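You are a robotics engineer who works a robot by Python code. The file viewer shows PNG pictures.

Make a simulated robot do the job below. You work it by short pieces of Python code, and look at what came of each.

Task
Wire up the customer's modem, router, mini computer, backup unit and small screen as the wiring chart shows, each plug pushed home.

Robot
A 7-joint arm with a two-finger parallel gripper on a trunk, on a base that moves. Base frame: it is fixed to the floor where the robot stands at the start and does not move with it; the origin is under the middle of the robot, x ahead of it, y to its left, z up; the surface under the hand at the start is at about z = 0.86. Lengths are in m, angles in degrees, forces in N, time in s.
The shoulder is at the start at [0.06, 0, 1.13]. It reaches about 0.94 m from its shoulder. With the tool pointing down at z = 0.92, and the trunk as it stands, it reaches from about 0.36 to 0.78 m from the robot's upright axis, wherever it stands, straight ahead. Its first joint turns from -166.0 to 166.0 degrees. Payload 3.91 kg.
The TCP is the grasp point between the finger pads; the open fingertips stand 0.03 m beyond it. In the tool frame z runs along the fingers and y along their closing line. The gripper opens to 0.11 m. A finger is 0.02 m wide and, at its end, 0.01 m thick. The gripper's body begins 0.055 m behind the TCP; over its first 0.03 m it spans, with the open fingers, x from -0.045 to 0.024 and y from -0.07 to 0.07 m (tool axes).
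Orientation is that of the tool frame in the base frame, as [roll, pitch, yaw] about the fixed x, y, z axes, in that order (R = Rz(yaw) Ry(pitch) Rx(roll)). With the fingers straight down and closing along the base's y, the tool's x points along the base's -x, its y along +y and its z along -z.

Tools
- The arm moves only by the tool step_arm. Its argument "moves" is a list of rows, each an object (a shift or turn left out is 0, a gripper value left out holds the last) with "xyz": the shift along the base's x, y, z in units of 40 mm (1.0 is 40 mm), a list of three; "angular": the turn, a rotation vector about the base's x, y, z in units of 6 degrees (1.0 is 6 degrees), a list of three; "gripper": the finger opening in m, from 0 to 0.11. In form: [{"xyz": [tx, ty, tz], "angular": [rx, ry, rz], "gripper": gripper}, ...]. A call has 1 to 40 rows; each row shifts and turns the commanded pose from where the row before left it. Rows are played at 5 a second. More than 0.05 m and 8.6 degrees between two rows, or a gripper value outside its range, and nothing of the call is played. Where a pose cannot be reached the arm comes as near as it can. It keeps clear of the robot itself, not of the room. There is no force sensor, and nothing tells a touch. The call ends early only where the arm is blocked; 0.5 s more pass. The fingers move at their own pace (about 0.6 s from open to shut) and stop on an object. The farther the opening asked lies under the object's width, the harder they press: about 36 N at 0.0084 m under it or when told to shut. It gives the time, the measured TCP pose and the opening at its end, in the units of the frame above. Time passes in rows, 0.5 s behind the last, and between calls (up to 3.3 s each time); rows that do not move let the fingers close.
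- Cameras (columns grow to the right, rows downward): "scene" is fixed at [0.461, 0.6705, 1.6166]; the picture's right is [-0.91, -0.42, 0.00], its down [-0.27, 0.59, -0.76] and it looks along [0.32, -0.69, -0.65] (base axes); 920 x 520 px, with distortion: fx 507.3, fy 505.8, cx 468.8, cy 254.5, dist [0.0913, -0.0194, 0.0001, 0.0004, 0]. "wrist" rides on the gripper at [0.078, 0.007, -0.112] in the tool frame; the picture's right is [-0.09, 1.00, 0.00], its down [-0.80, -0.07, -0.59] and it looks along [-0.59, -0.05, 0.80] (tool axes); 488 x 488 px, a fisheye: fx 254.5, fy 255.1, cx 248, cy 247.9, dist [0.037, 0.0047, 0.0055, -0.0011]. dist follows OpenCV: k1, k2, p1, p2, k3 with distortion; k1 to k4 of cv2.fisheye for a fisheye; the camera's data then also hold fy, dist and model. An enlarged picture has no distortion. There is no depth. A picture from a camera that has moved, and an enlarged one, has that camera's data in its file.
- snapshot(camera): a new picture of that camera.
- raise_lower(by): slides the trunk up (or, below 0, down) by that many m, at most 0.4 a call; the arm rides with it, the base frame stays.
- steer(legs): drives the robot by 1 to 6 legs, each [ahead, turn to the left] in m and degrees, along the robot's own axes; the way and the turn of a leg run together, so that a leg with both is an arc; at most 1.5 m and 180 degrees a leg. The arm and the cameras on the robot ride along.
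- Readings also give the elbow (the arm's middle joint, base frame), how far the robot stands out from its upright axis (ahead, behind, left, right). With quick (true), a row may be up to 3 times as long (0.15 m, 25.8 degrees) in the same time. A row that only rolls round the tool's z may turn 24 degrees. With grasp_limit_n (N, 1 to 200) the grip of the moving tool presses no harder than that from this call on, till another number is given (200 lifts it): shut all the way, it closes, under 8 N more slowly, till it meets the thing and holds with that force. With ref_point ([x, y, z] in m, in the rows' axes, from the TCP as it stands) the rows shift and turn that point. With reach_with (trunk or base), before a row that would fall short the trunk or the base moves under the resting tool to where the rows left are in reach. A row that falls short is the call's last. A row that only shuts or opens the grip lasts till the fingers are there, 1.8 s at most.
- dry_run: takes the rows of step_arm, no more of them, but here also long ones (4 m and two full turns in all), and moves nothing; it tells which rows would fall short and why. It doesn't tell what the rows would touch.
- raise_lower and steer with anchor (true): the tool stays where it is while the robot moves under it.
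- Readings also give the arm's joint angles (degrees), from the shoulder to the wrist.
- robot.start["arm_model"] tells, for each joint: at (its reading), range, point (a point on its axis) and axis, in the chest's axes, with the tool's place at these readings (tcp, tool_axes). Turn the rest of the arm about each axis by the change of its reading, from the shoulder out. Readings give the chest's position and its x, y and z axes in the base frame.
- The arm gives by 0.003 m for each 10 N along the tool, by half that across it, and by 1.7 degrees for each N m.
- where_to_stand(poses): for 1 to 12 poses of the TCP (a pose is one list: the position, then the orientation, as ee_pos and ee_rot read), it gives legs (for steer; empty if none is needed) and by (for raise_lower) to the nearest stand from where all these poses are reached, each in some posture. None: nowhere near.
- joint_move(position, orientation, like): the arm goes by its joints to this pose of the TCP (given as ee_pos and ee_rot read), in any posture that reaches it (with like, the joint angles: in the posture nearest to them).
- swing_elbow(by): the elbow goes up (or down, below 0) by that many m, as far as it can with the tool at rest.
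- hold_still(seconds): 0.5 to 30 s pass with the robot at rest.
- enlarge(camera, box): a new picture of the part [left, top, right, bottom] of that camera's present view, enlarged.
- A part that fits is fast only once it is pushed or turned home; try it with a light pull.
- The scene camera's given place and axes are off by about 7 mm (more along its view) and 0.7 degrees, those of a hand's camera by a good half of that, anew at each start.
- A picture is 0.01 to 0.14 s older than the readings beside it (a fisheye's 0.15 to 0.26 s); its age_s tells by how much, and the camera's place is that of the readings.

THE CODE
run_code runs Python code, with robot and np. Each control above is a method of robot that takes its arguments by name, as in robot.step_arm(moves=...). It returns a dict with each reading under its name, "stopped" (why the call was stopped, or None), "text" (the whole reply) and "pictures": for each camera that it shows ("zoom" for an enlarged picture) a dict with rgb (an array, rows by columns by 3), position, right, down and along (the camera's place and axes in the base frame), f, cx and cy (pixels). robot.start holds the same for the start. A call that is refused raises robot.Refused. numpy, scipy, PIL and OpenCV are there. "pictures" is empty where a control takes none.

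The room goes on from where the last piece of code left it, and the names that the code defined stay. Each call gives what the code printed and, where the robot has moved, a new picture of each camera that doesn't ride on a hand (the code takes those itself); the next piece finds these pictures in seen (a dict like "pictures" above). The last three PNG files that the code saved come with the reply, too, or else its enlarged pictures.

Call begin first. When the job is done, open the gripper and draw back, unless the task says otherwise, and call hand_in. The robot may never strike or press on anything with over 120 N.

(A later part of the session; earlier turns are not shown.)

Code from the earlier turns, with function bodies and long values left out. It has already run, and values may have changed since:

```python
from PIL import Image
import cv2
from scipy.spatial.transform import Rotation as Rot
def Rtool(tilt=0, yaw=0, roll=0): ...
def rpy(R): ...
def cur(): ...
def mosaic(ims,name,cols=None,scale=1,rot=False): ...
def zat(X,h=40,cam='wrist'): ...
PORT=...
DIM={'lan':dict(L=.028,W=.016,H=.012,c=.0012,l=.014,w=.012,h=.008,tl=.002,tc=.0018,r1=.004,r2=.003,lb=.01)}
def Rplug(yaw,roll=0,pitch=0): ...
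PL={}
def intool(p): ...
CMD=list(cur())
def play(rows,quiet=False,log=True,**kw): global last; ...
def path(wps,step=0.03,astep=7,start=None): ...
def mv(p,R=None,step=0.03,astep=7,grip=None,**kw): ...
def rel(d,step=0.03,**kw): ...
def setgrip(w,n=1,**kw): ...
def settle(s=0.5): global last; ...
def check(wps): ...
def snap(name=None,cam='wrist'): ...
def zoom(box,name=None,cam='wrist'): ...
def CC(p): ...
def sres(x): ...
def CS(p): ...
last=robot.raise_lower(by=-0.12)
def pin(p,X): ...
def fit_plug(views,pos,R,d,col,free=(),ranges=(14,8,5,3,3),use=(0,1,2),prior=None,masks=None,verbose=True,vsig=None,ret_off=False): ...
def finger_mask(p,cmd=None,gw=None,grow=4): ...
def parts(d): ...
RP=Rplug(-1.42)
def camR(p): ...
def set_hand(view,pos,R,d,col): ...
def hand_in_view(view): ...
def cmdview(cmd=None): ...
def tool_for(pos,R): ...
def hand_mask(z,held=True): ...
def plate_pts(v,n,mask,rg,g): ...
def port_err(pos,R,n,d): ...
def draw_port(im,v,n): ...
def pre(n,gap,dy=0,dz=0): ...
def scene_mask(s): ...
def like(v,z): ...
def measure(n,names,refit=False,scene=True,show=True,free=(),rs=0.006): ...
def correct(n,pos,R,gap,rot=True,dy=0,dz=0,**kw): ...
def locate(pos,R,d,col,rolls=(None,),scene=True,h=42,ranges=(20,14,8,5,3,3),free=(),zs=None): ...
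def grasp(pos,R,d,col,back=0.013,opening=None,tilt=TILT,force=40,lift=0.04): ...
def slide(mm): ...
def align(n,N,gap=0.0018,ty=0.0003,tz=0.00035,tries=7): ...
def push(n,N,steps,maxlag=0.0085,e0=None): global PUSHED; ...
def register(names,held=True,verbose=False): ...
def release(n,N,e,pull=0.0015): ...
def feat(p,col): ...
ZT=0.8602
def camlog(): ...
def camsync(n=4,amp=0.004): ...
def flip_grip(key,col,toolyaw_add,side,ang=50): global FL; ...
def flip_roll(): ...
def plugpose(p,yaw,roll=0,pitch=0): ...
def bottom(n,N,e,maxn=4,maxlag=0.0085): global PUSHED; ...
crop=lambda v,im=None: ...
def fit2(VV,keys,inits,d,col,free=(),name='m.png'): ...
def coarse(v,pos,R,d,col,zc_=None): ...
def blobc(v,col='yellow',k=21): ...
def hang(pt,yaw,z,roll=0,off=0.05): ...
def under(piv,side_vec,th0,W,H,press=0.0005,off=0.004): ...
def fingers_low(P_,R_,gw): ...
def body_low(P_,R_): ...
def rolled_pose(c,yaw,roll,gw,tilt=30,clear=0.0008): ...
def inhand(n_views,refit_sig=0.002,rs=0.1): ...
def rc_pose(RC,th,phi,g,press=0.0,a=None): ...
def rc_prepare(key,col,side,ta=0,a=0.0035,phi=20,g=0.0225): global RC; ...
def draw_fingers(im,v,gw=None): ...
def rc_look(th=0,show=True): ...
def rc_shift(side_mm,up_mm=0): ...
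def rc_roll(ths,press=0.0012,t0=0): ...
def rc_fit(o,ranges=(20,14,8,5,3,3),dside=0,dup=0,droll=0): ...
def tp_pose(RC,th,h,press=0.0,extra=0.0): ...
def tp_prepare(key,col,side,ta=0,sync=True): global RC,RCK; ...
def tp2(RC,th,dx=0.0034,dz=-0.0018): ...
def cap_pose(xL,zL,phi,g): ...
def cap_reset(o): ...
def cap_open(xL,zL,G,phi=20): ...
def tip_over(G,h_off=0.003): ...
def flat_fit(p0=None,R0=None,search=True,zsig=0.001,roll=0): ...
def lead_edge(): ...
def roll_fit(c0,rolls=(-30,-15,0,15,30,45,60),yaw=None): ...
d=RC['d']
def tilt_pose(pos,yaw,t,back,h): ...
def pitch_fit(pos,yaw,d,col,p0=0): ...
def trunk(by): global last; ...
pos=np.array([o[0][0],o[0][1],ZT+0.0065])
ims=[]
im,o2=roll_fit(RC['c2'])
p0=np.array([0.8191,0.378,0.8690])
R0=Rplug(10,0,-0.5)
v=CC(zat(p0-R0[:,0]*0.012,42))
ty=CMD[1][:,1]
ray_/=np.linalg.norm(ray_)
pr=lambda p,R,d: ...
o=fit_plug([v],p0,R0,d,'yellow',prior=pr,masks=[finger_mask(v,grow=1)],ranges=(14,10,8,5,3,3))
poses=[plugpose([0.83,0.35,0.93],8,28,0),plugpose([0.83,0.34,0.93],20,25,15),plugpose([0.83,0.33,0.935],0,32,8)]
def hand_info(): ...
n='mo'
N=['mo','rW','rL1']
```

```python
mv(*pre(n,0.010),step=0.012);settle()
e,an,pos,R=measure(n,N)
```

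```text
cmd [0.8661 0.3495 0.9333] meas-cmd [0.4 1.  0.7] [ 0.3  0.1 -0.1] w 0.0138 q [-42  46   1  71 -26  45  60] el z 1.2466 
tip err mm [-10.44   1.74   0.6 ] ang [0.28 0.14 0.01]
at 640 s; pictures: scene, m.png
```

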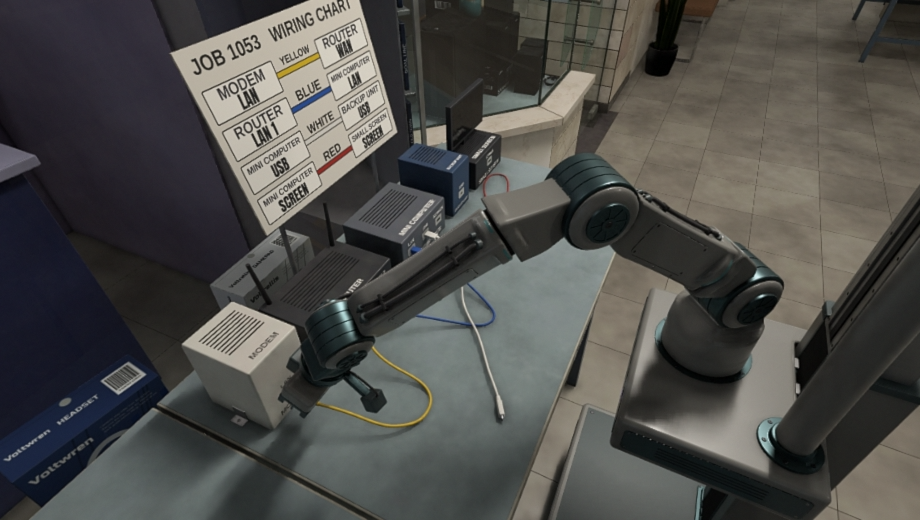

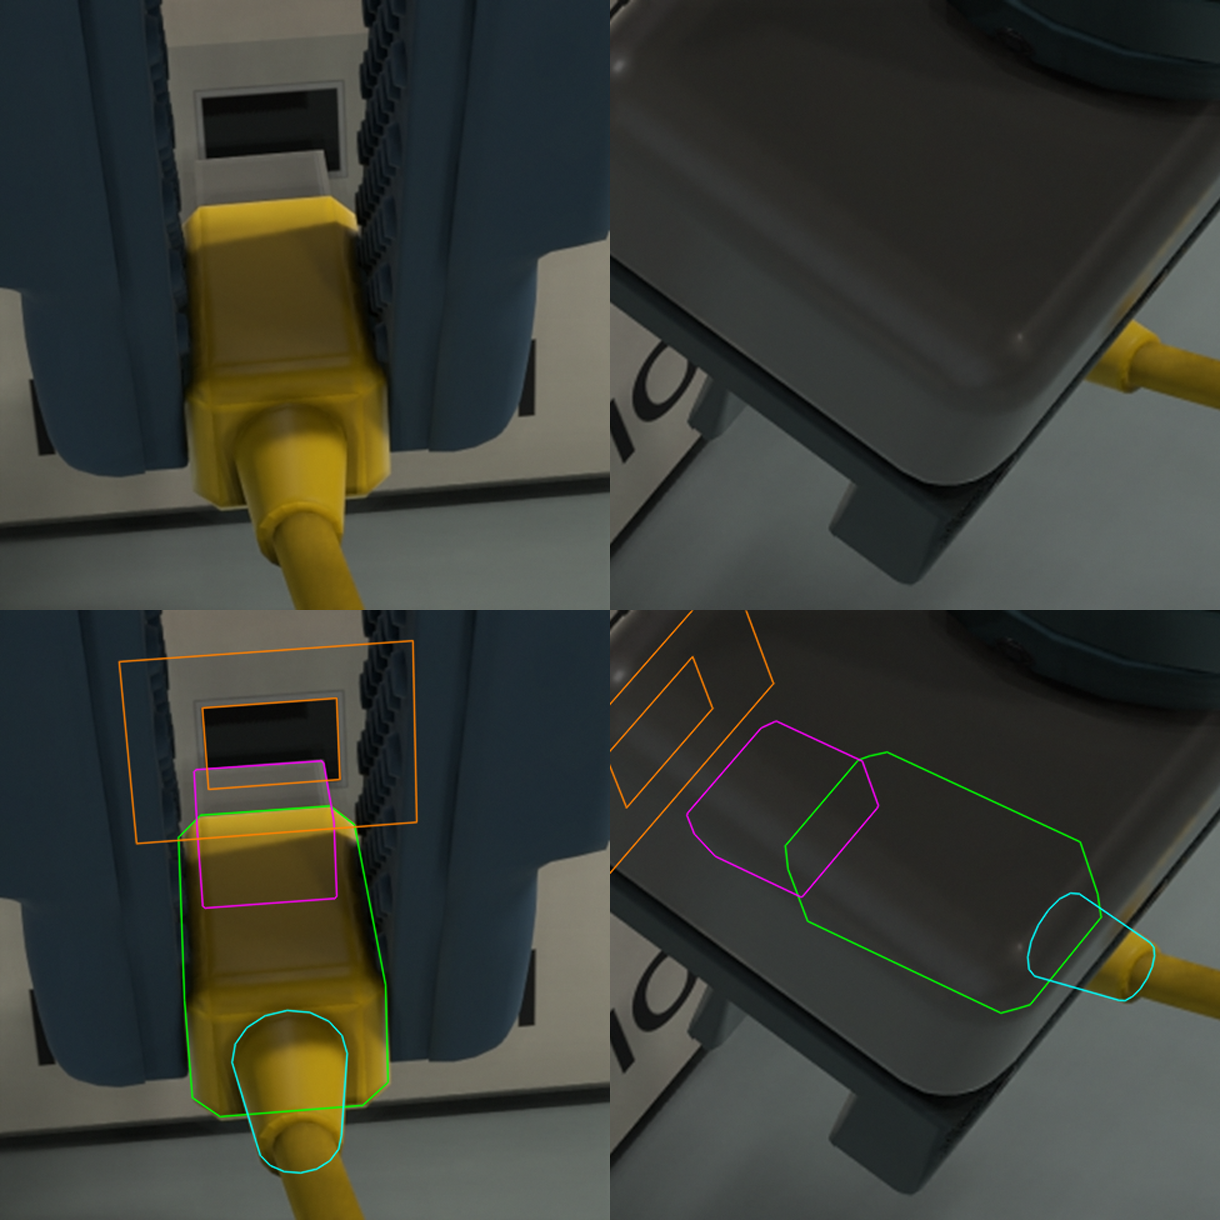

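```python
e,an,pos,R=align(n,N);PUSHED=e[0]
```

```text
tip err mm [-10.45   1.74   0.61] ang [0.28 0.14 0.01]
tip err mm [ 0.05 -1.24 -1.05] ang [0.31 0.1  0.01]
tip err mm [-2.53  0.97  0.03] ang [ 0.24  0.11 -0.01]
tip err mm [-0.29 -1.07 -1.01] ang [ 0.33  0.21 -0.08]
tip err mm [-3.25  0.98  0.87] ang [ 0.28  0.15 -0.04]
tip err mm [-0.89 -0.82  0.04] ang [0.26 0.14 0.  ]
tip err mm [-0.75 -0.61 -0.32] ang [0.26 0.14 0.  ]
tip err mm [-3.26  1.04  0.01] ang [0.25 0.14 0.02]
tip err mm [-3.26  1.05  0.01] ang [0.25 0.14 0.02]
at 648 s; pictures: scene, m.png
```

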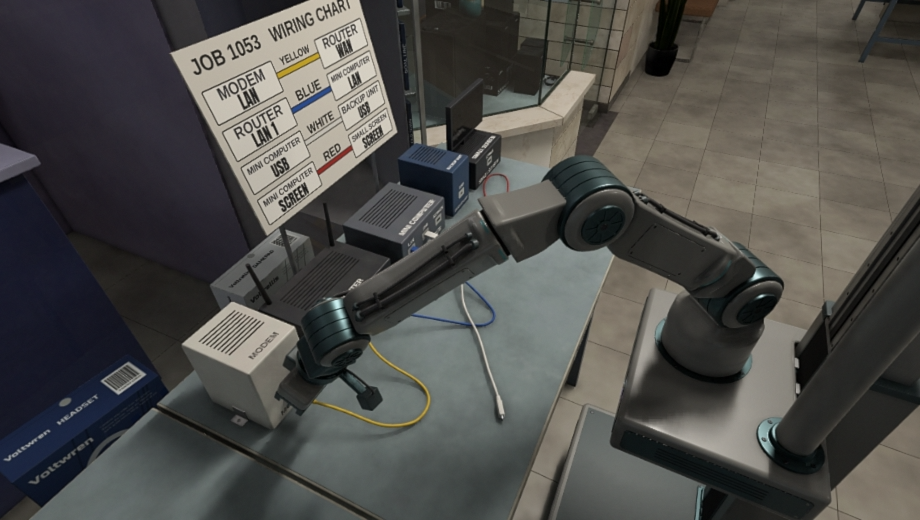

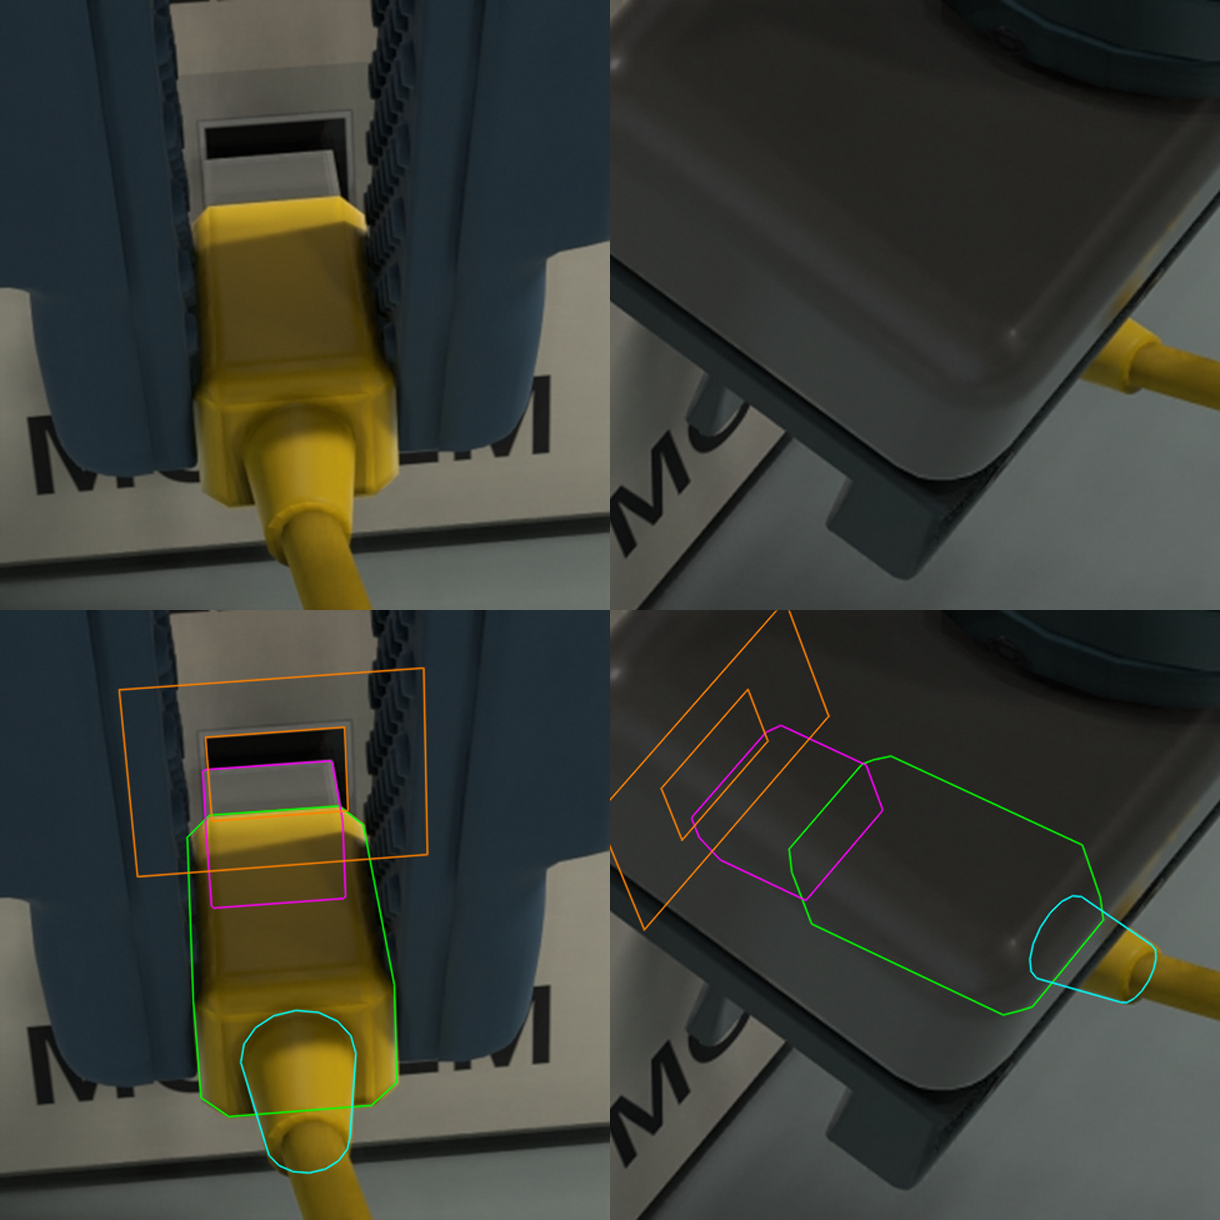

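```python
def creep(n,N,back=0.009,gap=0.0015,gain=0.6,stp=0.0017,maxn=12):
    e,an,pos,R=measure(n,N,show=False)
    if back: rel(-RP@np.array([e[0]+back+0.002,0,0]),quiet=True,log=False);rel(RP@np.array([0.002,0,0]),quiet=True,log=False);settle();e,an,pos,R=measure(n,N,show=False)
    for k in range(maxn):
        if e[0]>-gap-0.0006: break
        dx=min(stp,-gap-e[0]);c=np.clip(-gain*e[1:],-0.5*dx,0.5*dx)
        rel(RP@np.r_[dx,c],quiet=True,log=False);settle()
        e,an,pos,R=measure(n,N,show=False)
    return measure(n,N)
e,an,pos,R=creep(n,N);PUSHED=e[0]
```

```text
tip err mm [-3.26  1.05  0.01] ang [0.25 0.14 0.02]
tip err mm [-8.73  1.57 -0.38] ang [ 0.25  0.19 -0.07]
tip err mm [-6.98  0.37  0.42] ang [0.28 0.16 0.01]
tip err mm [-5.38  0.15  0.04] ang [ 0.27  0.19 -0.07]
tip err mm [-4.19 -0.11 -0.17] ang [ 0.25  0.19 -0.03]
tip err mm [-0.2  -1.21 -0.33] ang [ 0.22  0.21 -0.1 ]
tip err mm [-0.21 -1.21 -0.33] ang [ 0.22  0.21 -0.1 ]
at 653 s; pictures: scene, m.png
```

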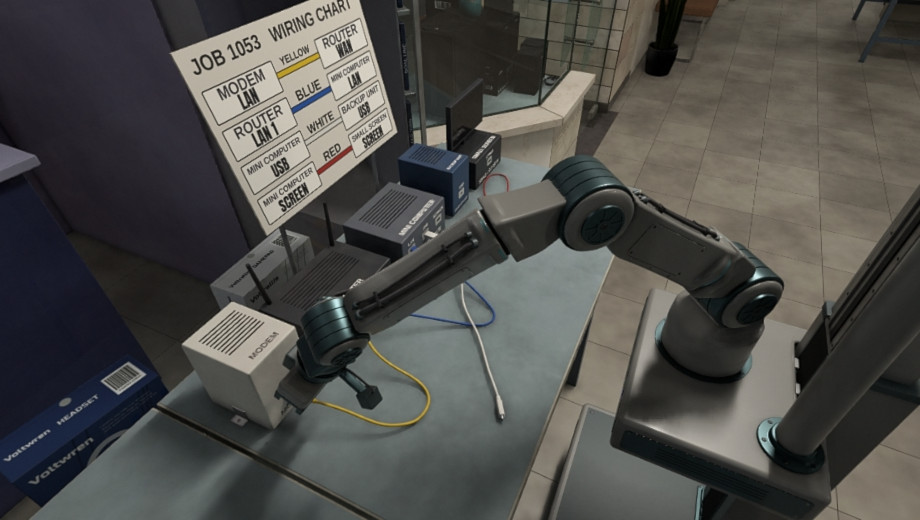

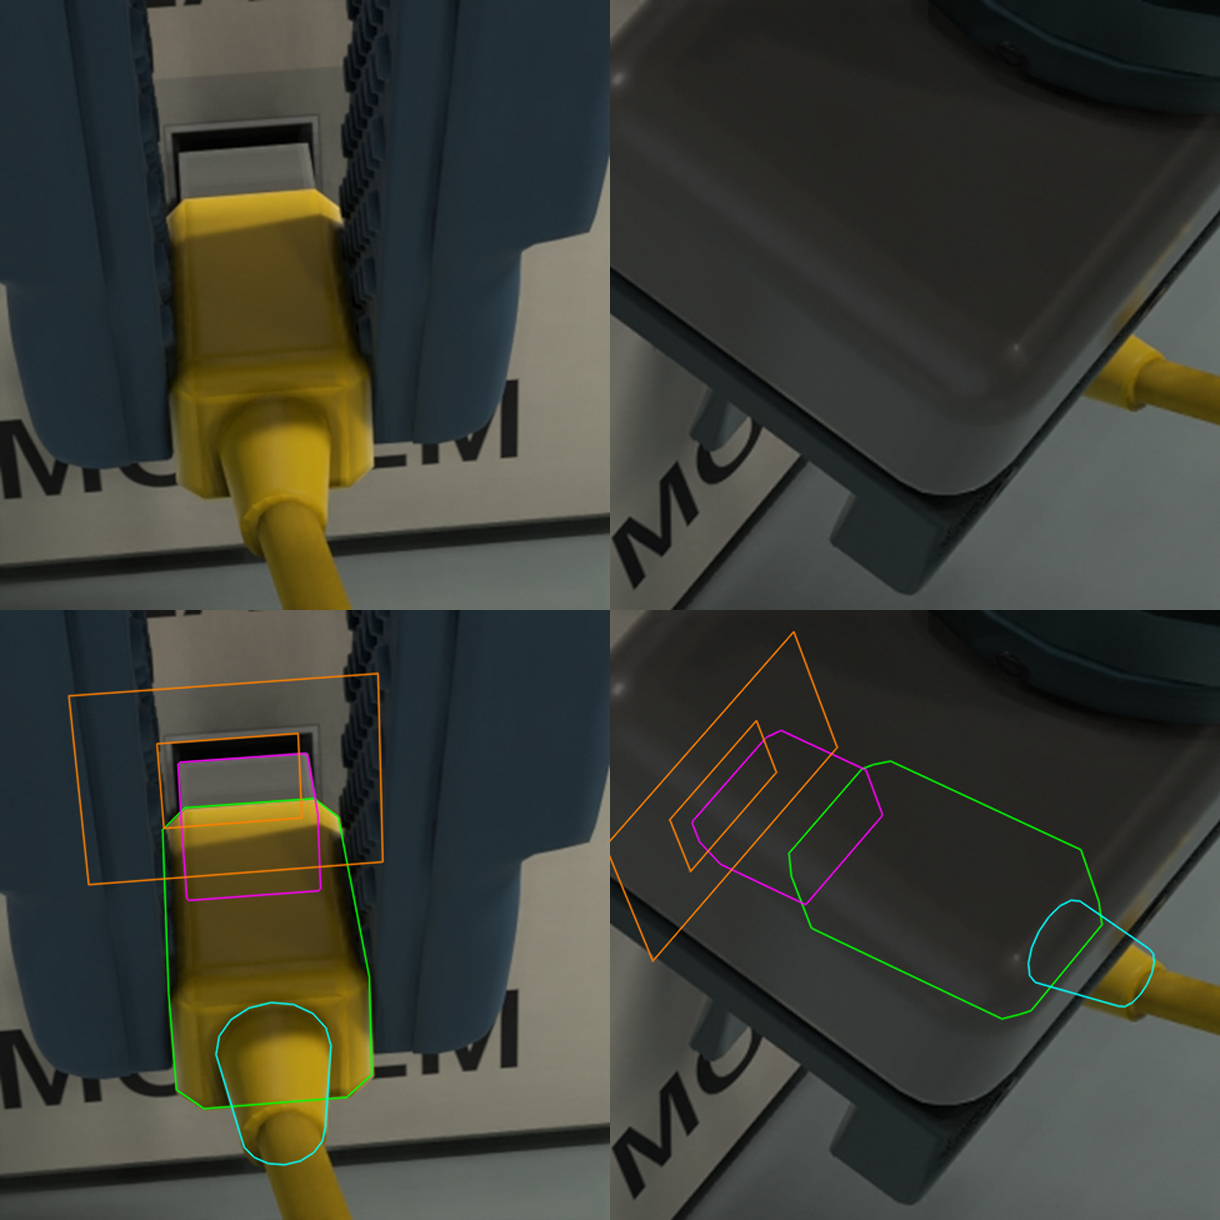

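```python
p_start=np.array(last['ee_pos']);c_start=CMD[0].copy()
rel(RP[:,0]*0.005,step=0.0015,log=False);settle()
print('moved',np.round(RP.T@(np.array(last['ee_pos'])-p_start)*1e3,1))
e,an,pos,R=measure(n,N)
```

```text
cmd [0.8786 0.3477 0.9337] meas-cmd [0.2 2.2 0.4] [0.3 0.3 0. ] w 0.0138 q [-41  48   1  69 -26  46  58] el z 1.2376 
moved [4.4 1.4 1.1]
tip err mm [ 3.97 -0.82 -0.59] ang [ 0.29  0.23 -0.01]
at 654 s; pictures: scene, m.png
```

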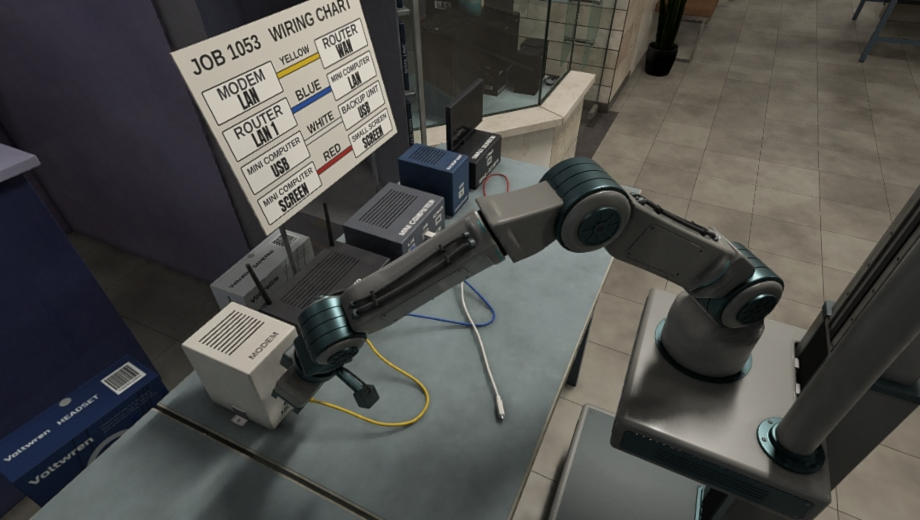

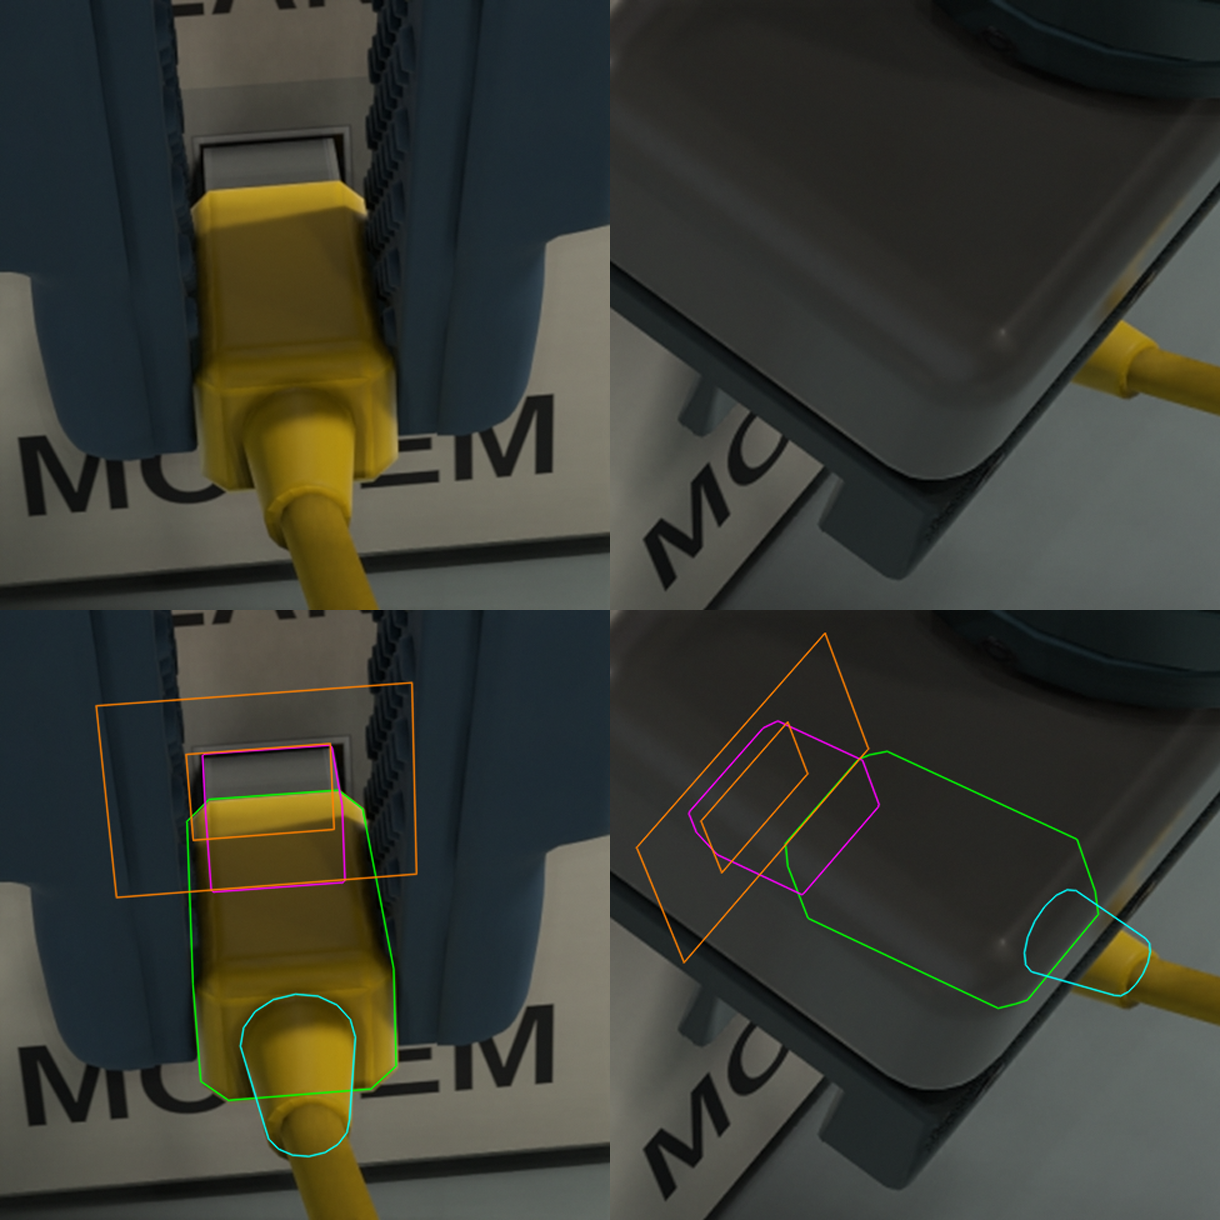

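```python
N2=['rW','rL1']
e,an,pos,R=measure(n,N2,show=False);PUSHED=e[0]+0.0003
e,an,pos,R=push(n,N2,[0.004,0.003,0.002,0.002,0.0015,0.0015,0.001,0.001,0.001])
```

```text
tip err mm [ 3.9  -0.76 -0.48] ang [ 0.29  0.23 -0.01]
tip err mm [ 6.74 -0.71 -0.38] ang [ 0.22  0.15 -0.08]
   depth 6.7 lag 1.5
tip err mm [ 8.91 -1.05 -0.55] ang [ 0.19  0.36 -0.11]
   depth 8.9 lag 2.3
tip err mm [ 9.07 -0.67 -0.54] ang [ 0.04  0.51 -0.04]
   depth 9.1 lag 4.1
tip err mm [10.22 -0.91 -0.33] ang [ 0.11  0.74 -0.21]
   depth 10.2 lag 5.0
cmd [0.8911 0.3473 0.9337] meas-cmd [-4.2  1.4  0.1] [ 0.   0.9 -0. ] w 0.0138 q [-40  49   2  66 -25  48  57] el z 1.2315 
tip err mm [10.19 -0.48 -0.35] ang [ 0.03  1.08 -0.1 ]
   depth 10.2 lag 6.5
tip err mm [13.71 -0.97 -0.73] ang [ 0.09  0.66 -0.09]
   depth 13.7 lag 4.5
tip err mm [14.38 -0.75 -0.73] ang [-0.04  0.85 -0.21]
   depth 14.4 lag 4.8
tip err mm [14.38 -0.75 -0.73] ang [-0.04  0.85 -0.21]
at 662 s; pictures: scene, m.png
```

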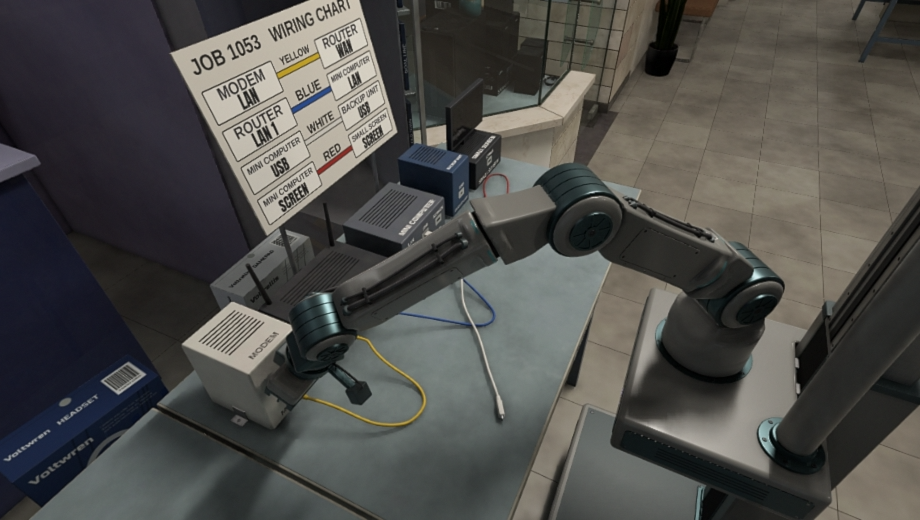

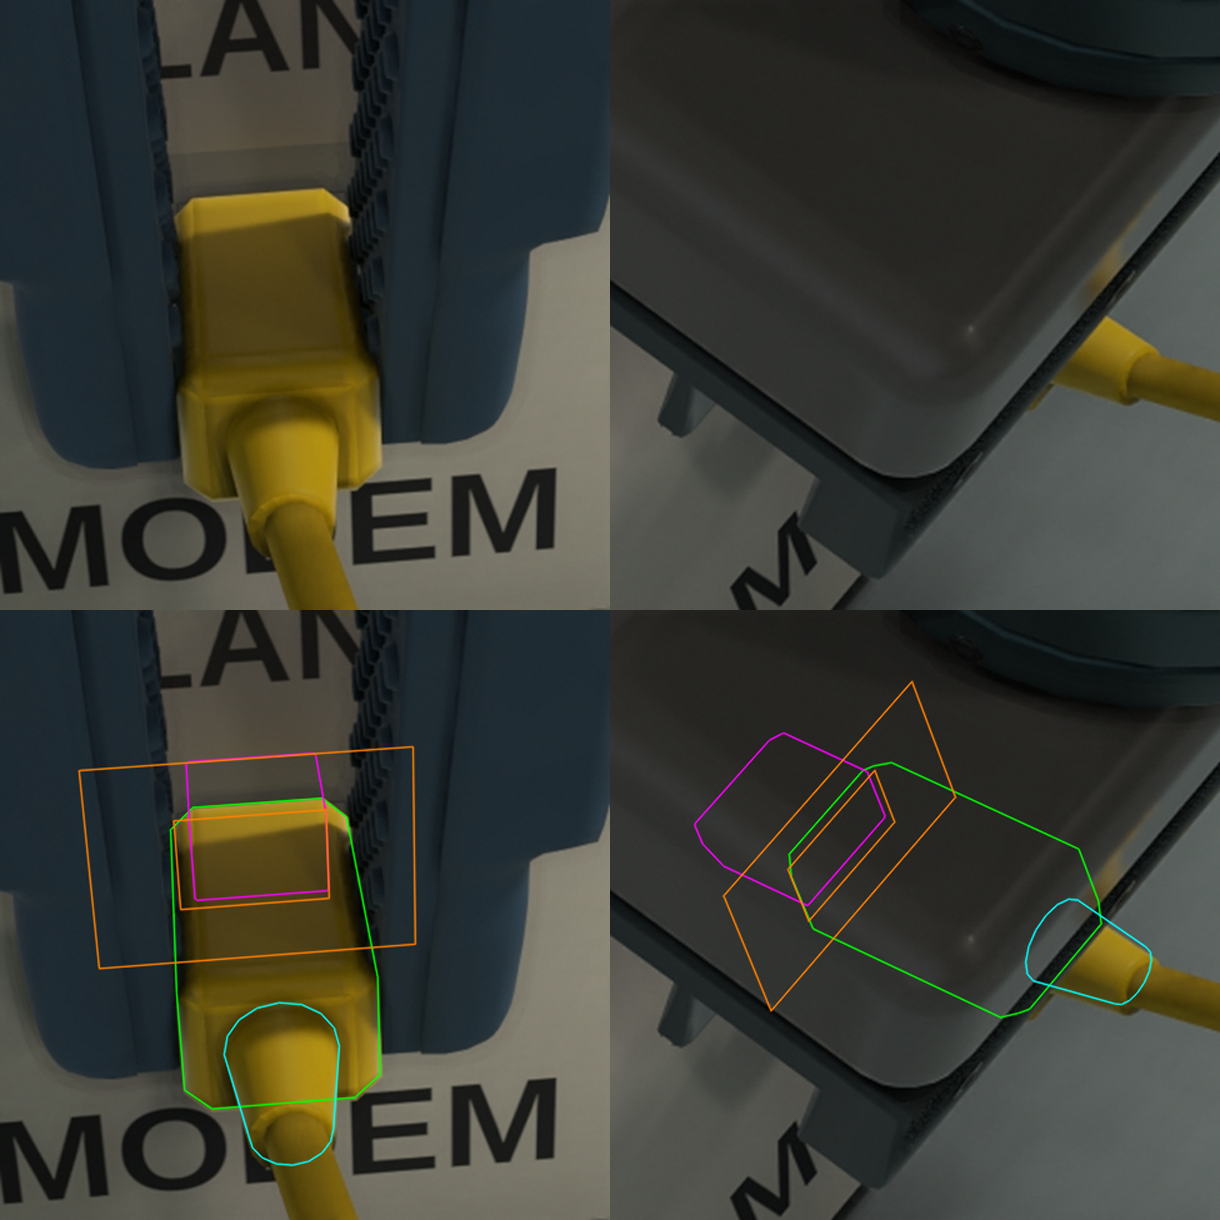

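```python
e=bottom(n,N2,e);release(n,N2,e)
```

```text
tip err mm [14.39 -0.74 -0.74] ang [-0.07  0.93 -0.21]
   depth 14.39 lag 5.8
after light pull: tip err mm [14.64 -0.96 -0.33] ang [0.49 0.02 0.05]
cmd [0.8141 0.3478 1.015 ] meas-cmd [ 0.8  2.1 -0.5] [0.2 0.1 0.1] w 0.0255 q [-45  36   1  77 -25  51  61] el z 1.2978
at 669 s; pictures: scene, m.png
```

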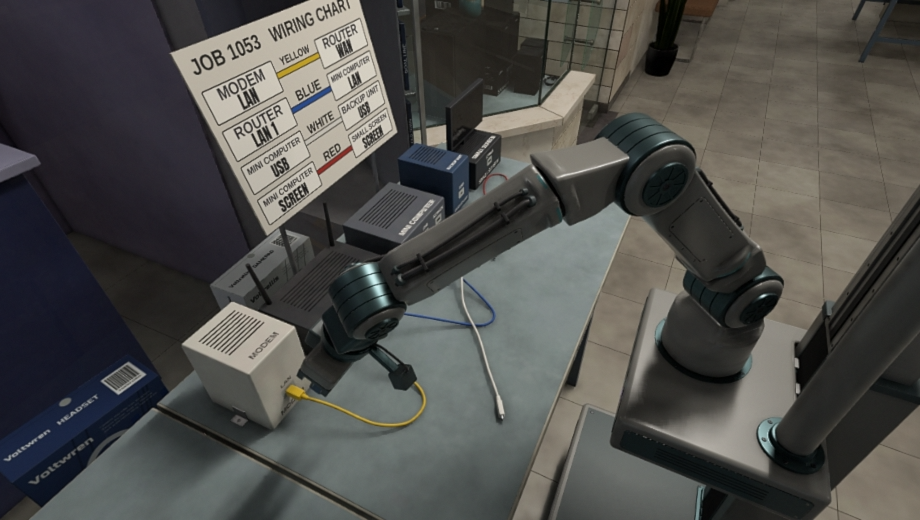

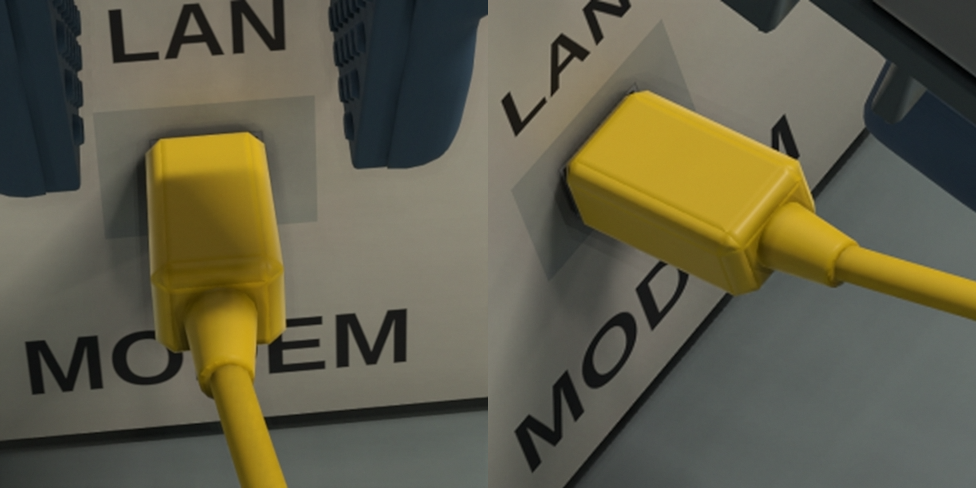

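```python
print({k:(np.round(v[0],4),np.round(rpy(v[1]),1)) for k,v in PL.items()}); print(DIM['hdmi'],DIM['usbc'])
w=[(np.array([0.74,0.25,1.08]),Rtool(15,0),0.05),(np.array([0.70,-0.2,1.08]),Rtool(0,0),0.05)]
check([(a,b) for a,b,c in w])
play(path(w,0.04,6));settle()
s=zoom([400,140,590,300],cam='scene')
mosaic([snap()['rgb'][::-1,::-1],s['rgb']],'m.png')
```

```text
{'b1': (array([0.7904, 0.1324, 0.8687]), array([ 1.8, -0.1, 47.6])), 'b2': (array([0.7594, 0.1608, 0.8692]), array([-0.5,  0.7, 50.5])), 'w1': (array([0.6335, 0.1992, 0.865 ]), array([   1. ,    0. , -119.4])), 'w2': (array([0.5946, 0.2233, 0.8646]), array([  -0.7,   -0.6, -125. ])), 'y1': (array([ 0.5907, -0.3205,  0.8677]), array([ 91. ,   0.8, 168.9])), 'y2': (array([ 0.5981, -0.2813,  0.8679]), array([ 87.7,  -0.7, 168.4])), 'r1': (array([ 0.7948, -0.1396,  0.8717]), array([90.2,  0.2, 89. ])), 'r2': (array([ 0.7549, -0.139 ,  0.8717]), array([90.4,  0.7, 89. ])), 'yA': (array([0.792 , 0.2957, 0.869 ]), array([-56.5,  12.5,  14.9])), 'yB': (array([0.8249, 0.3985, 0.8677]), array([89.9,  0.2, 17.1]))}
{'L': 0.0272, 'W': 0.0204, 'H': 0.0104, 'c': 0.0016, 'l': 0.0093, 'w': 0.014, 'h': 0.0045, 'tl': 0.002, 'tc': 0.0014, 'r1': np.float64(0.00403096419685038), 'r2': np.float64(0.0029842121414616744), 'lb': 0.0095} {'L': 0.028, 'W': 0.014, 'H': 0.009, 'c': 0.002, 'l': 0.0063, 'w': 0.0084, 'h': 0.0024, 'tl': 0.0015, 'tc': 0.0008, 'r1': np.float64(0.004249633435744785), 'r2': np.float64(0.003089256408655535), 'lb': 0.0095}
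every row is in reach
cmd [ 0.7  -0.2   1.08] meas-cmd [1.4 1.6 0.4] [0.2 0.  0.3] w 0.0499 q [  2   6 -17 108   2  67 -20] el z 1.3869
at 673 s; pictures: scene, m.png
```

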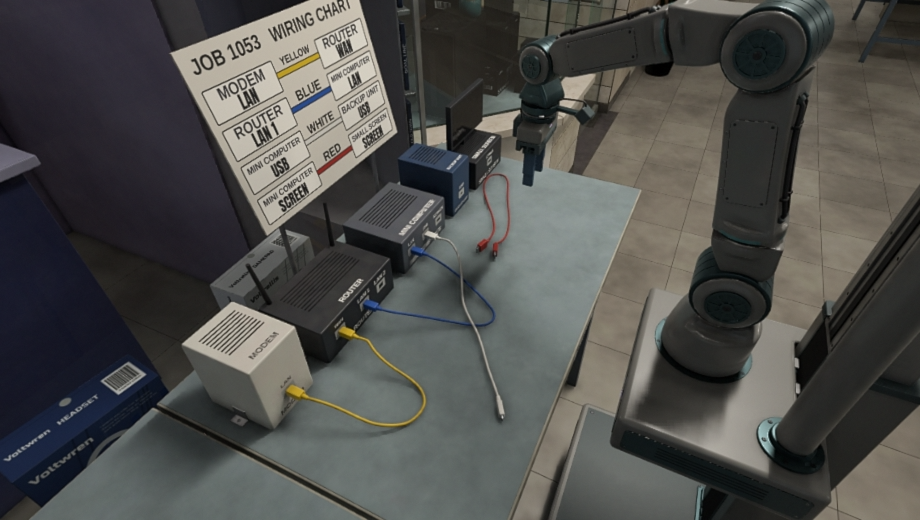

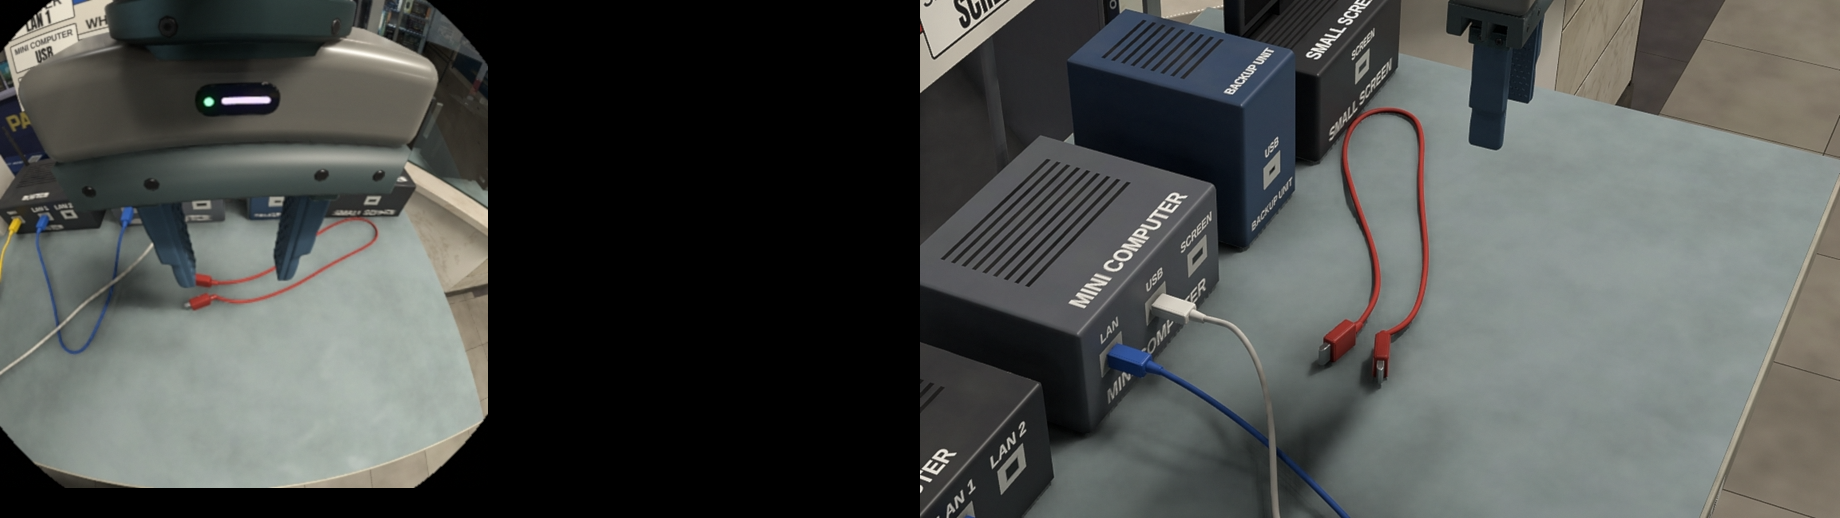

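```python
def topview(v,x0=0.48,x1=0.95,y0=-0.58,y1=0.45,res=0.001,z=None):
    xs=np.arange(x1,x0,-res);ys=np.arange(y1,y0,-res);X,Y=np.meshgrid(xs,ys,indexing='ij')
    P=np.c_[X.ravel(),Y.ravel(),np.full(X.size,z or ZT+0.003)]
    uv=pin(v,P).reshape(X.shape+(2,)).astype(np.float32)
    im=cv2.remap(v['rgb'],uv[...,0],uv[...,1],cv2.INTER_LINEAR)
    for x in np.arange(0.4,1.0,0.05):
        r=int(round((x1-x)/res))
        if 0<=r<im.shape[0]: im[r,::4]=(255,255,0);cv2.putText(im,'%.2f'%x,(2,r-2),0,0.4,(255,255,0),1)
    for y in np.arange(-0.7,0.6,0.05):
        c=int(round((y1-y)/res))
        if 0<=c<im.shape[1]: im[::4,c]=(255,255,0);cv2.putText(im,'%.2f'%y,(c+2,im.shape[0]-4),0,0.4,(255,255,0),1)
    return im
def table_map(name='t.png',y1=0.0,box=(400,130,680,330),res=0.0007):
    s=CS(zoom(list(box),cam='scene'));Image.fromarray(topview(s,y1=y1,res=res)).save(name)
table_map()
```

```text
at 673 s; pictures: t.png
```

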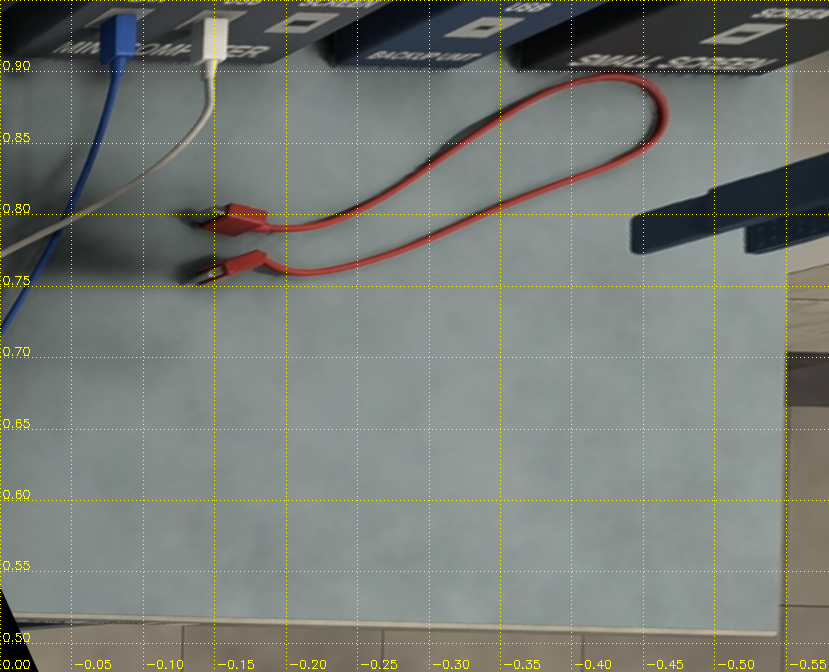

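View /workdir/runs/start0/t.png

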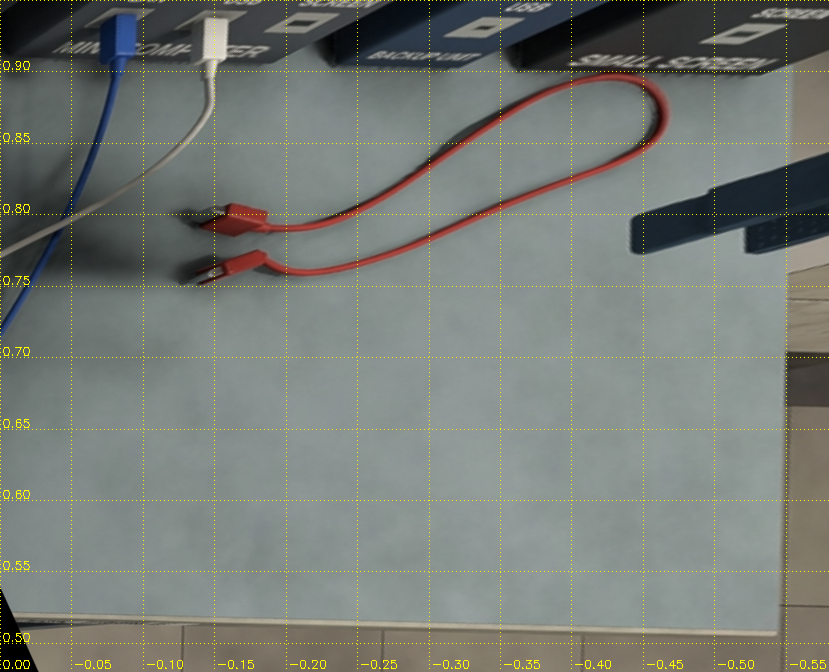

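```python
def corner_pose(pt,yaw,h=0.001,tilt=30):
    Rt=Rtool(tilt,yaw);c=np.array([pt[0],pt[1],ZT+h])   # lowest (rear) finger corner
    return c-Rt@np.array([0.01,0,0.03]),Rt
g0=corner_pose((0.863,-0.463),0)
sw=[corner_pose(p_,y_,0.012) for p_,y_ in(((0.85,-0.463),0),((0.80,-0.465),-10),((0.72,-0.455),-25),((0.65,-0.425),-40),((0.58,-0.37),-55))]
hov=(g0[0]+[-0.02,0,0.045],g0[1])
check([(np.array([0.76,-0.4,1.04]),g0[1]),hov,g0]+sw)
play(path([(np.array([0.76,-0.4,1.04]),g0[1],0.026),(hov[0],hov[1],0.026)],0.03,6));settle();camsync()
a=CC(zat([0.865,-0.455,ZT],60))
Image.fromarray(np.hstack([a['rgb'][::-1,::-1],topview(a,0.81,0.9076,-0.51,-0.41,0.0002,ZT+0.0025)[:488]])).save('t.png')
```

```text
every row is in reach
cmd [ 0.8367 -0.463   0.9372] meas-cmd [1.6 1.4 2.1] [-0.1  0.3  0.4] w 0.0258 q [ 34  40 -12  86  45  41 -74] el z 1.2827 
camsync mm [0.2  1.73 0.09] sd [0.36 0.86 0.74] deg [-0.08  0.17  0.24]
at 682 s; pictures: scene, t.png
```

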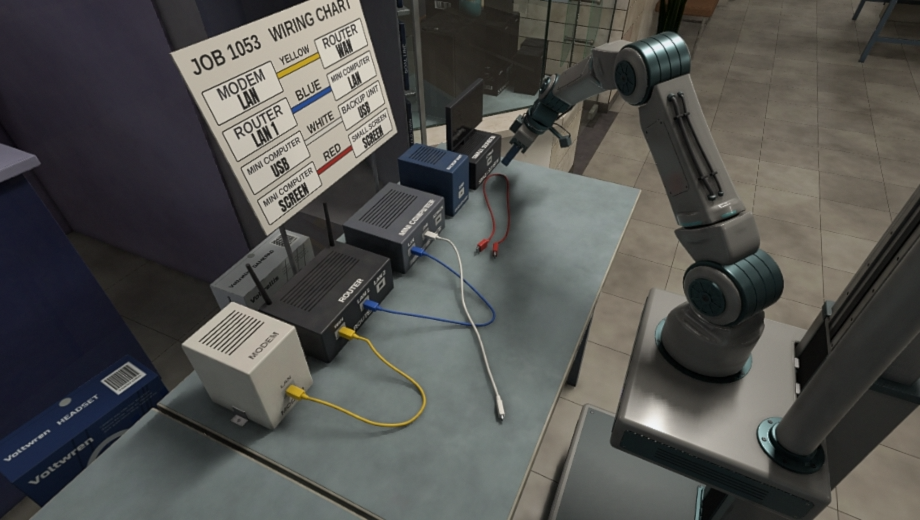

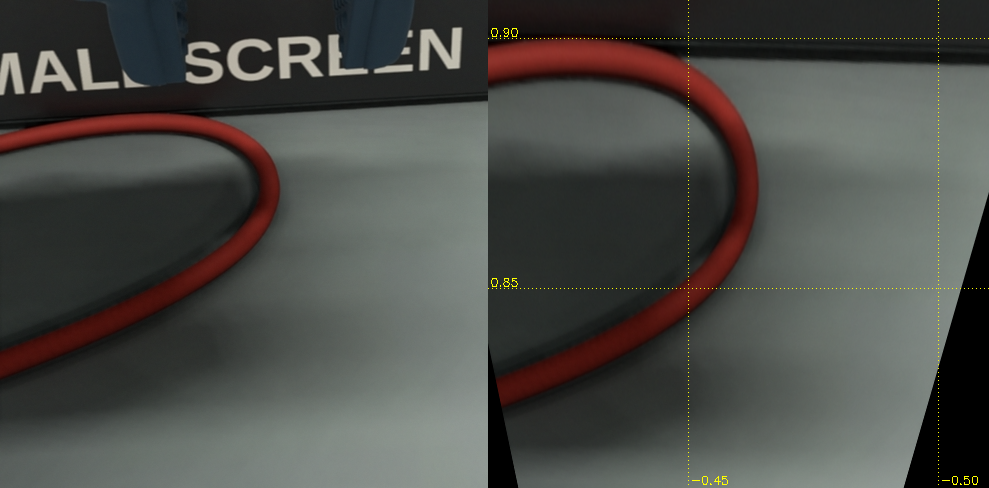

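```python
g0=corner_pose((0.866,-0.461),0,0.0008)
mv(g0[0]+[0,0,0.012],g0[1],step=0.012,quiet=True);mv(g0[0],step=0.005);settle()
ims=[zat([0.868,-0.46,ZT],50)]
setgrip(0.001,grasp_limit_n=8,log=False);settle()
ims.append(zat([0.868,-0.46,ZT],50))
if 0.002<last['gripper_width']<0.008:
    sw=[corner_pose(p_,y_,0.010) for p_,y_ in(((0.86,-0.461),0),((0.80,-0.465),-10),((0.72,-0.455),-25))]
    play(path(sw,0.015,4),log=False);settle()
mosaic(ims,'m.png',rot=True);table_map()
```

```text
cmd [ 0.8597 -0.461   0.892 ] meas-cmd [0.7 0.3 0.4] [ 0.1 -0.2 -0. ] w 0.0258 q [ 34  45 -11  84  48  37 -76] el z 1.2554 
cmd [ 0.8597 -0.461   0.892 ] meas-cmd [ 1.1 -0.   0. ] [ 0.1 -0.2 -0. ] w 0.0025 q [ 34  45 -11  84  48  37 -76] el z 1.2554 
cmd [ 0.7143 -0.4523  0.9012] meas-cmd [1.  0.9 0.5] [ 0.4 -0.2 -0. ] w 0.0033 q [ 37  29 -13 114  61  20 -77] el z 1.3258
at 690 s; pictures: scene, m.png, t.png
```

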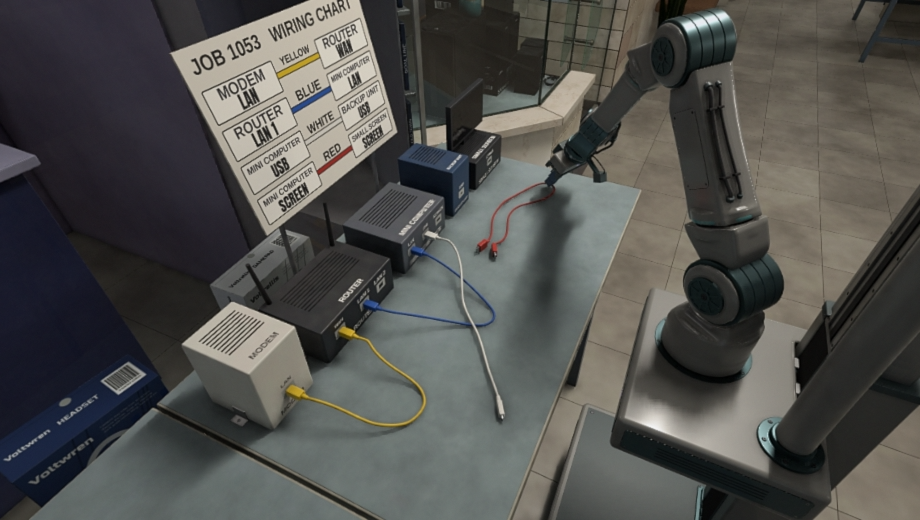

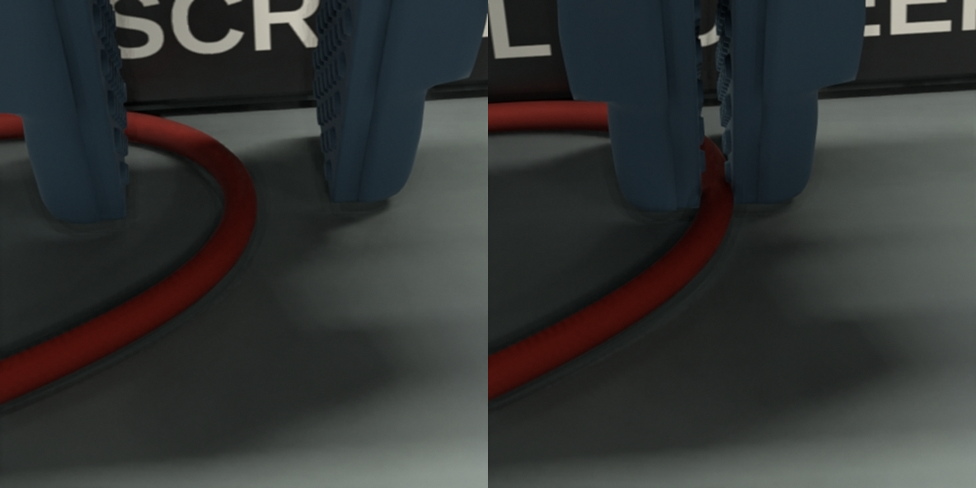

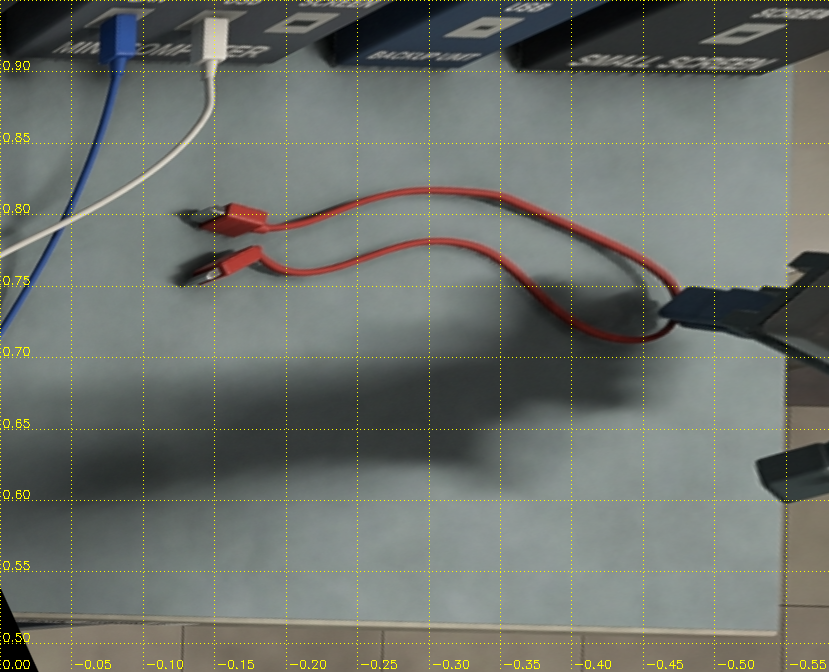

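```python
sw=[corner_pose(p_,y_,h_,t_) for p_,y_,h_,t_ in(((0.65,-0.44),-42,0.010,22),((0.585,-0.39),-60,0.010,15),((0.55,-0.345),-72,0.008,12),((0.55,-0.345),-72,0.002,12))]
check(sw)
play(path(sw,0.015,4),log=False);settle()
setgrip(0.02,log=False);rel([0,0,0.02],step=0.008,quiet=True);mv([0.66,-0.33,1.06],Rtool(0,0),step=0.03,astep=8);settle()
table_map()
```

```text
every row is in reach
cmd [ 0.5511 -0.3484  0.8936] meas-cmd [0.  0.9 0.6] [-0.   0.1 -0.2] w 0.0033 q [ -6  21 -58 137  35  24  -8] el z 1.3617 
cmd [ 0.5511 -0.3484  0.8936] meas-cmd [0.  0.9 0.6] [-0.   0.1 -0.2] w 0.0207 q [ -6  21 -58 137  35  24  -8] el z 1.3608 
cmd [ 0.66 -0.33  1.06] meas-cmd [-0.5  0.7 -1.8] [-0.1  0.1 -0.5] w 0.0207 q [ -9  15 -54 106  13  66 -48] el z 1.3736
at 699 s; pictures: scene, t.png
```

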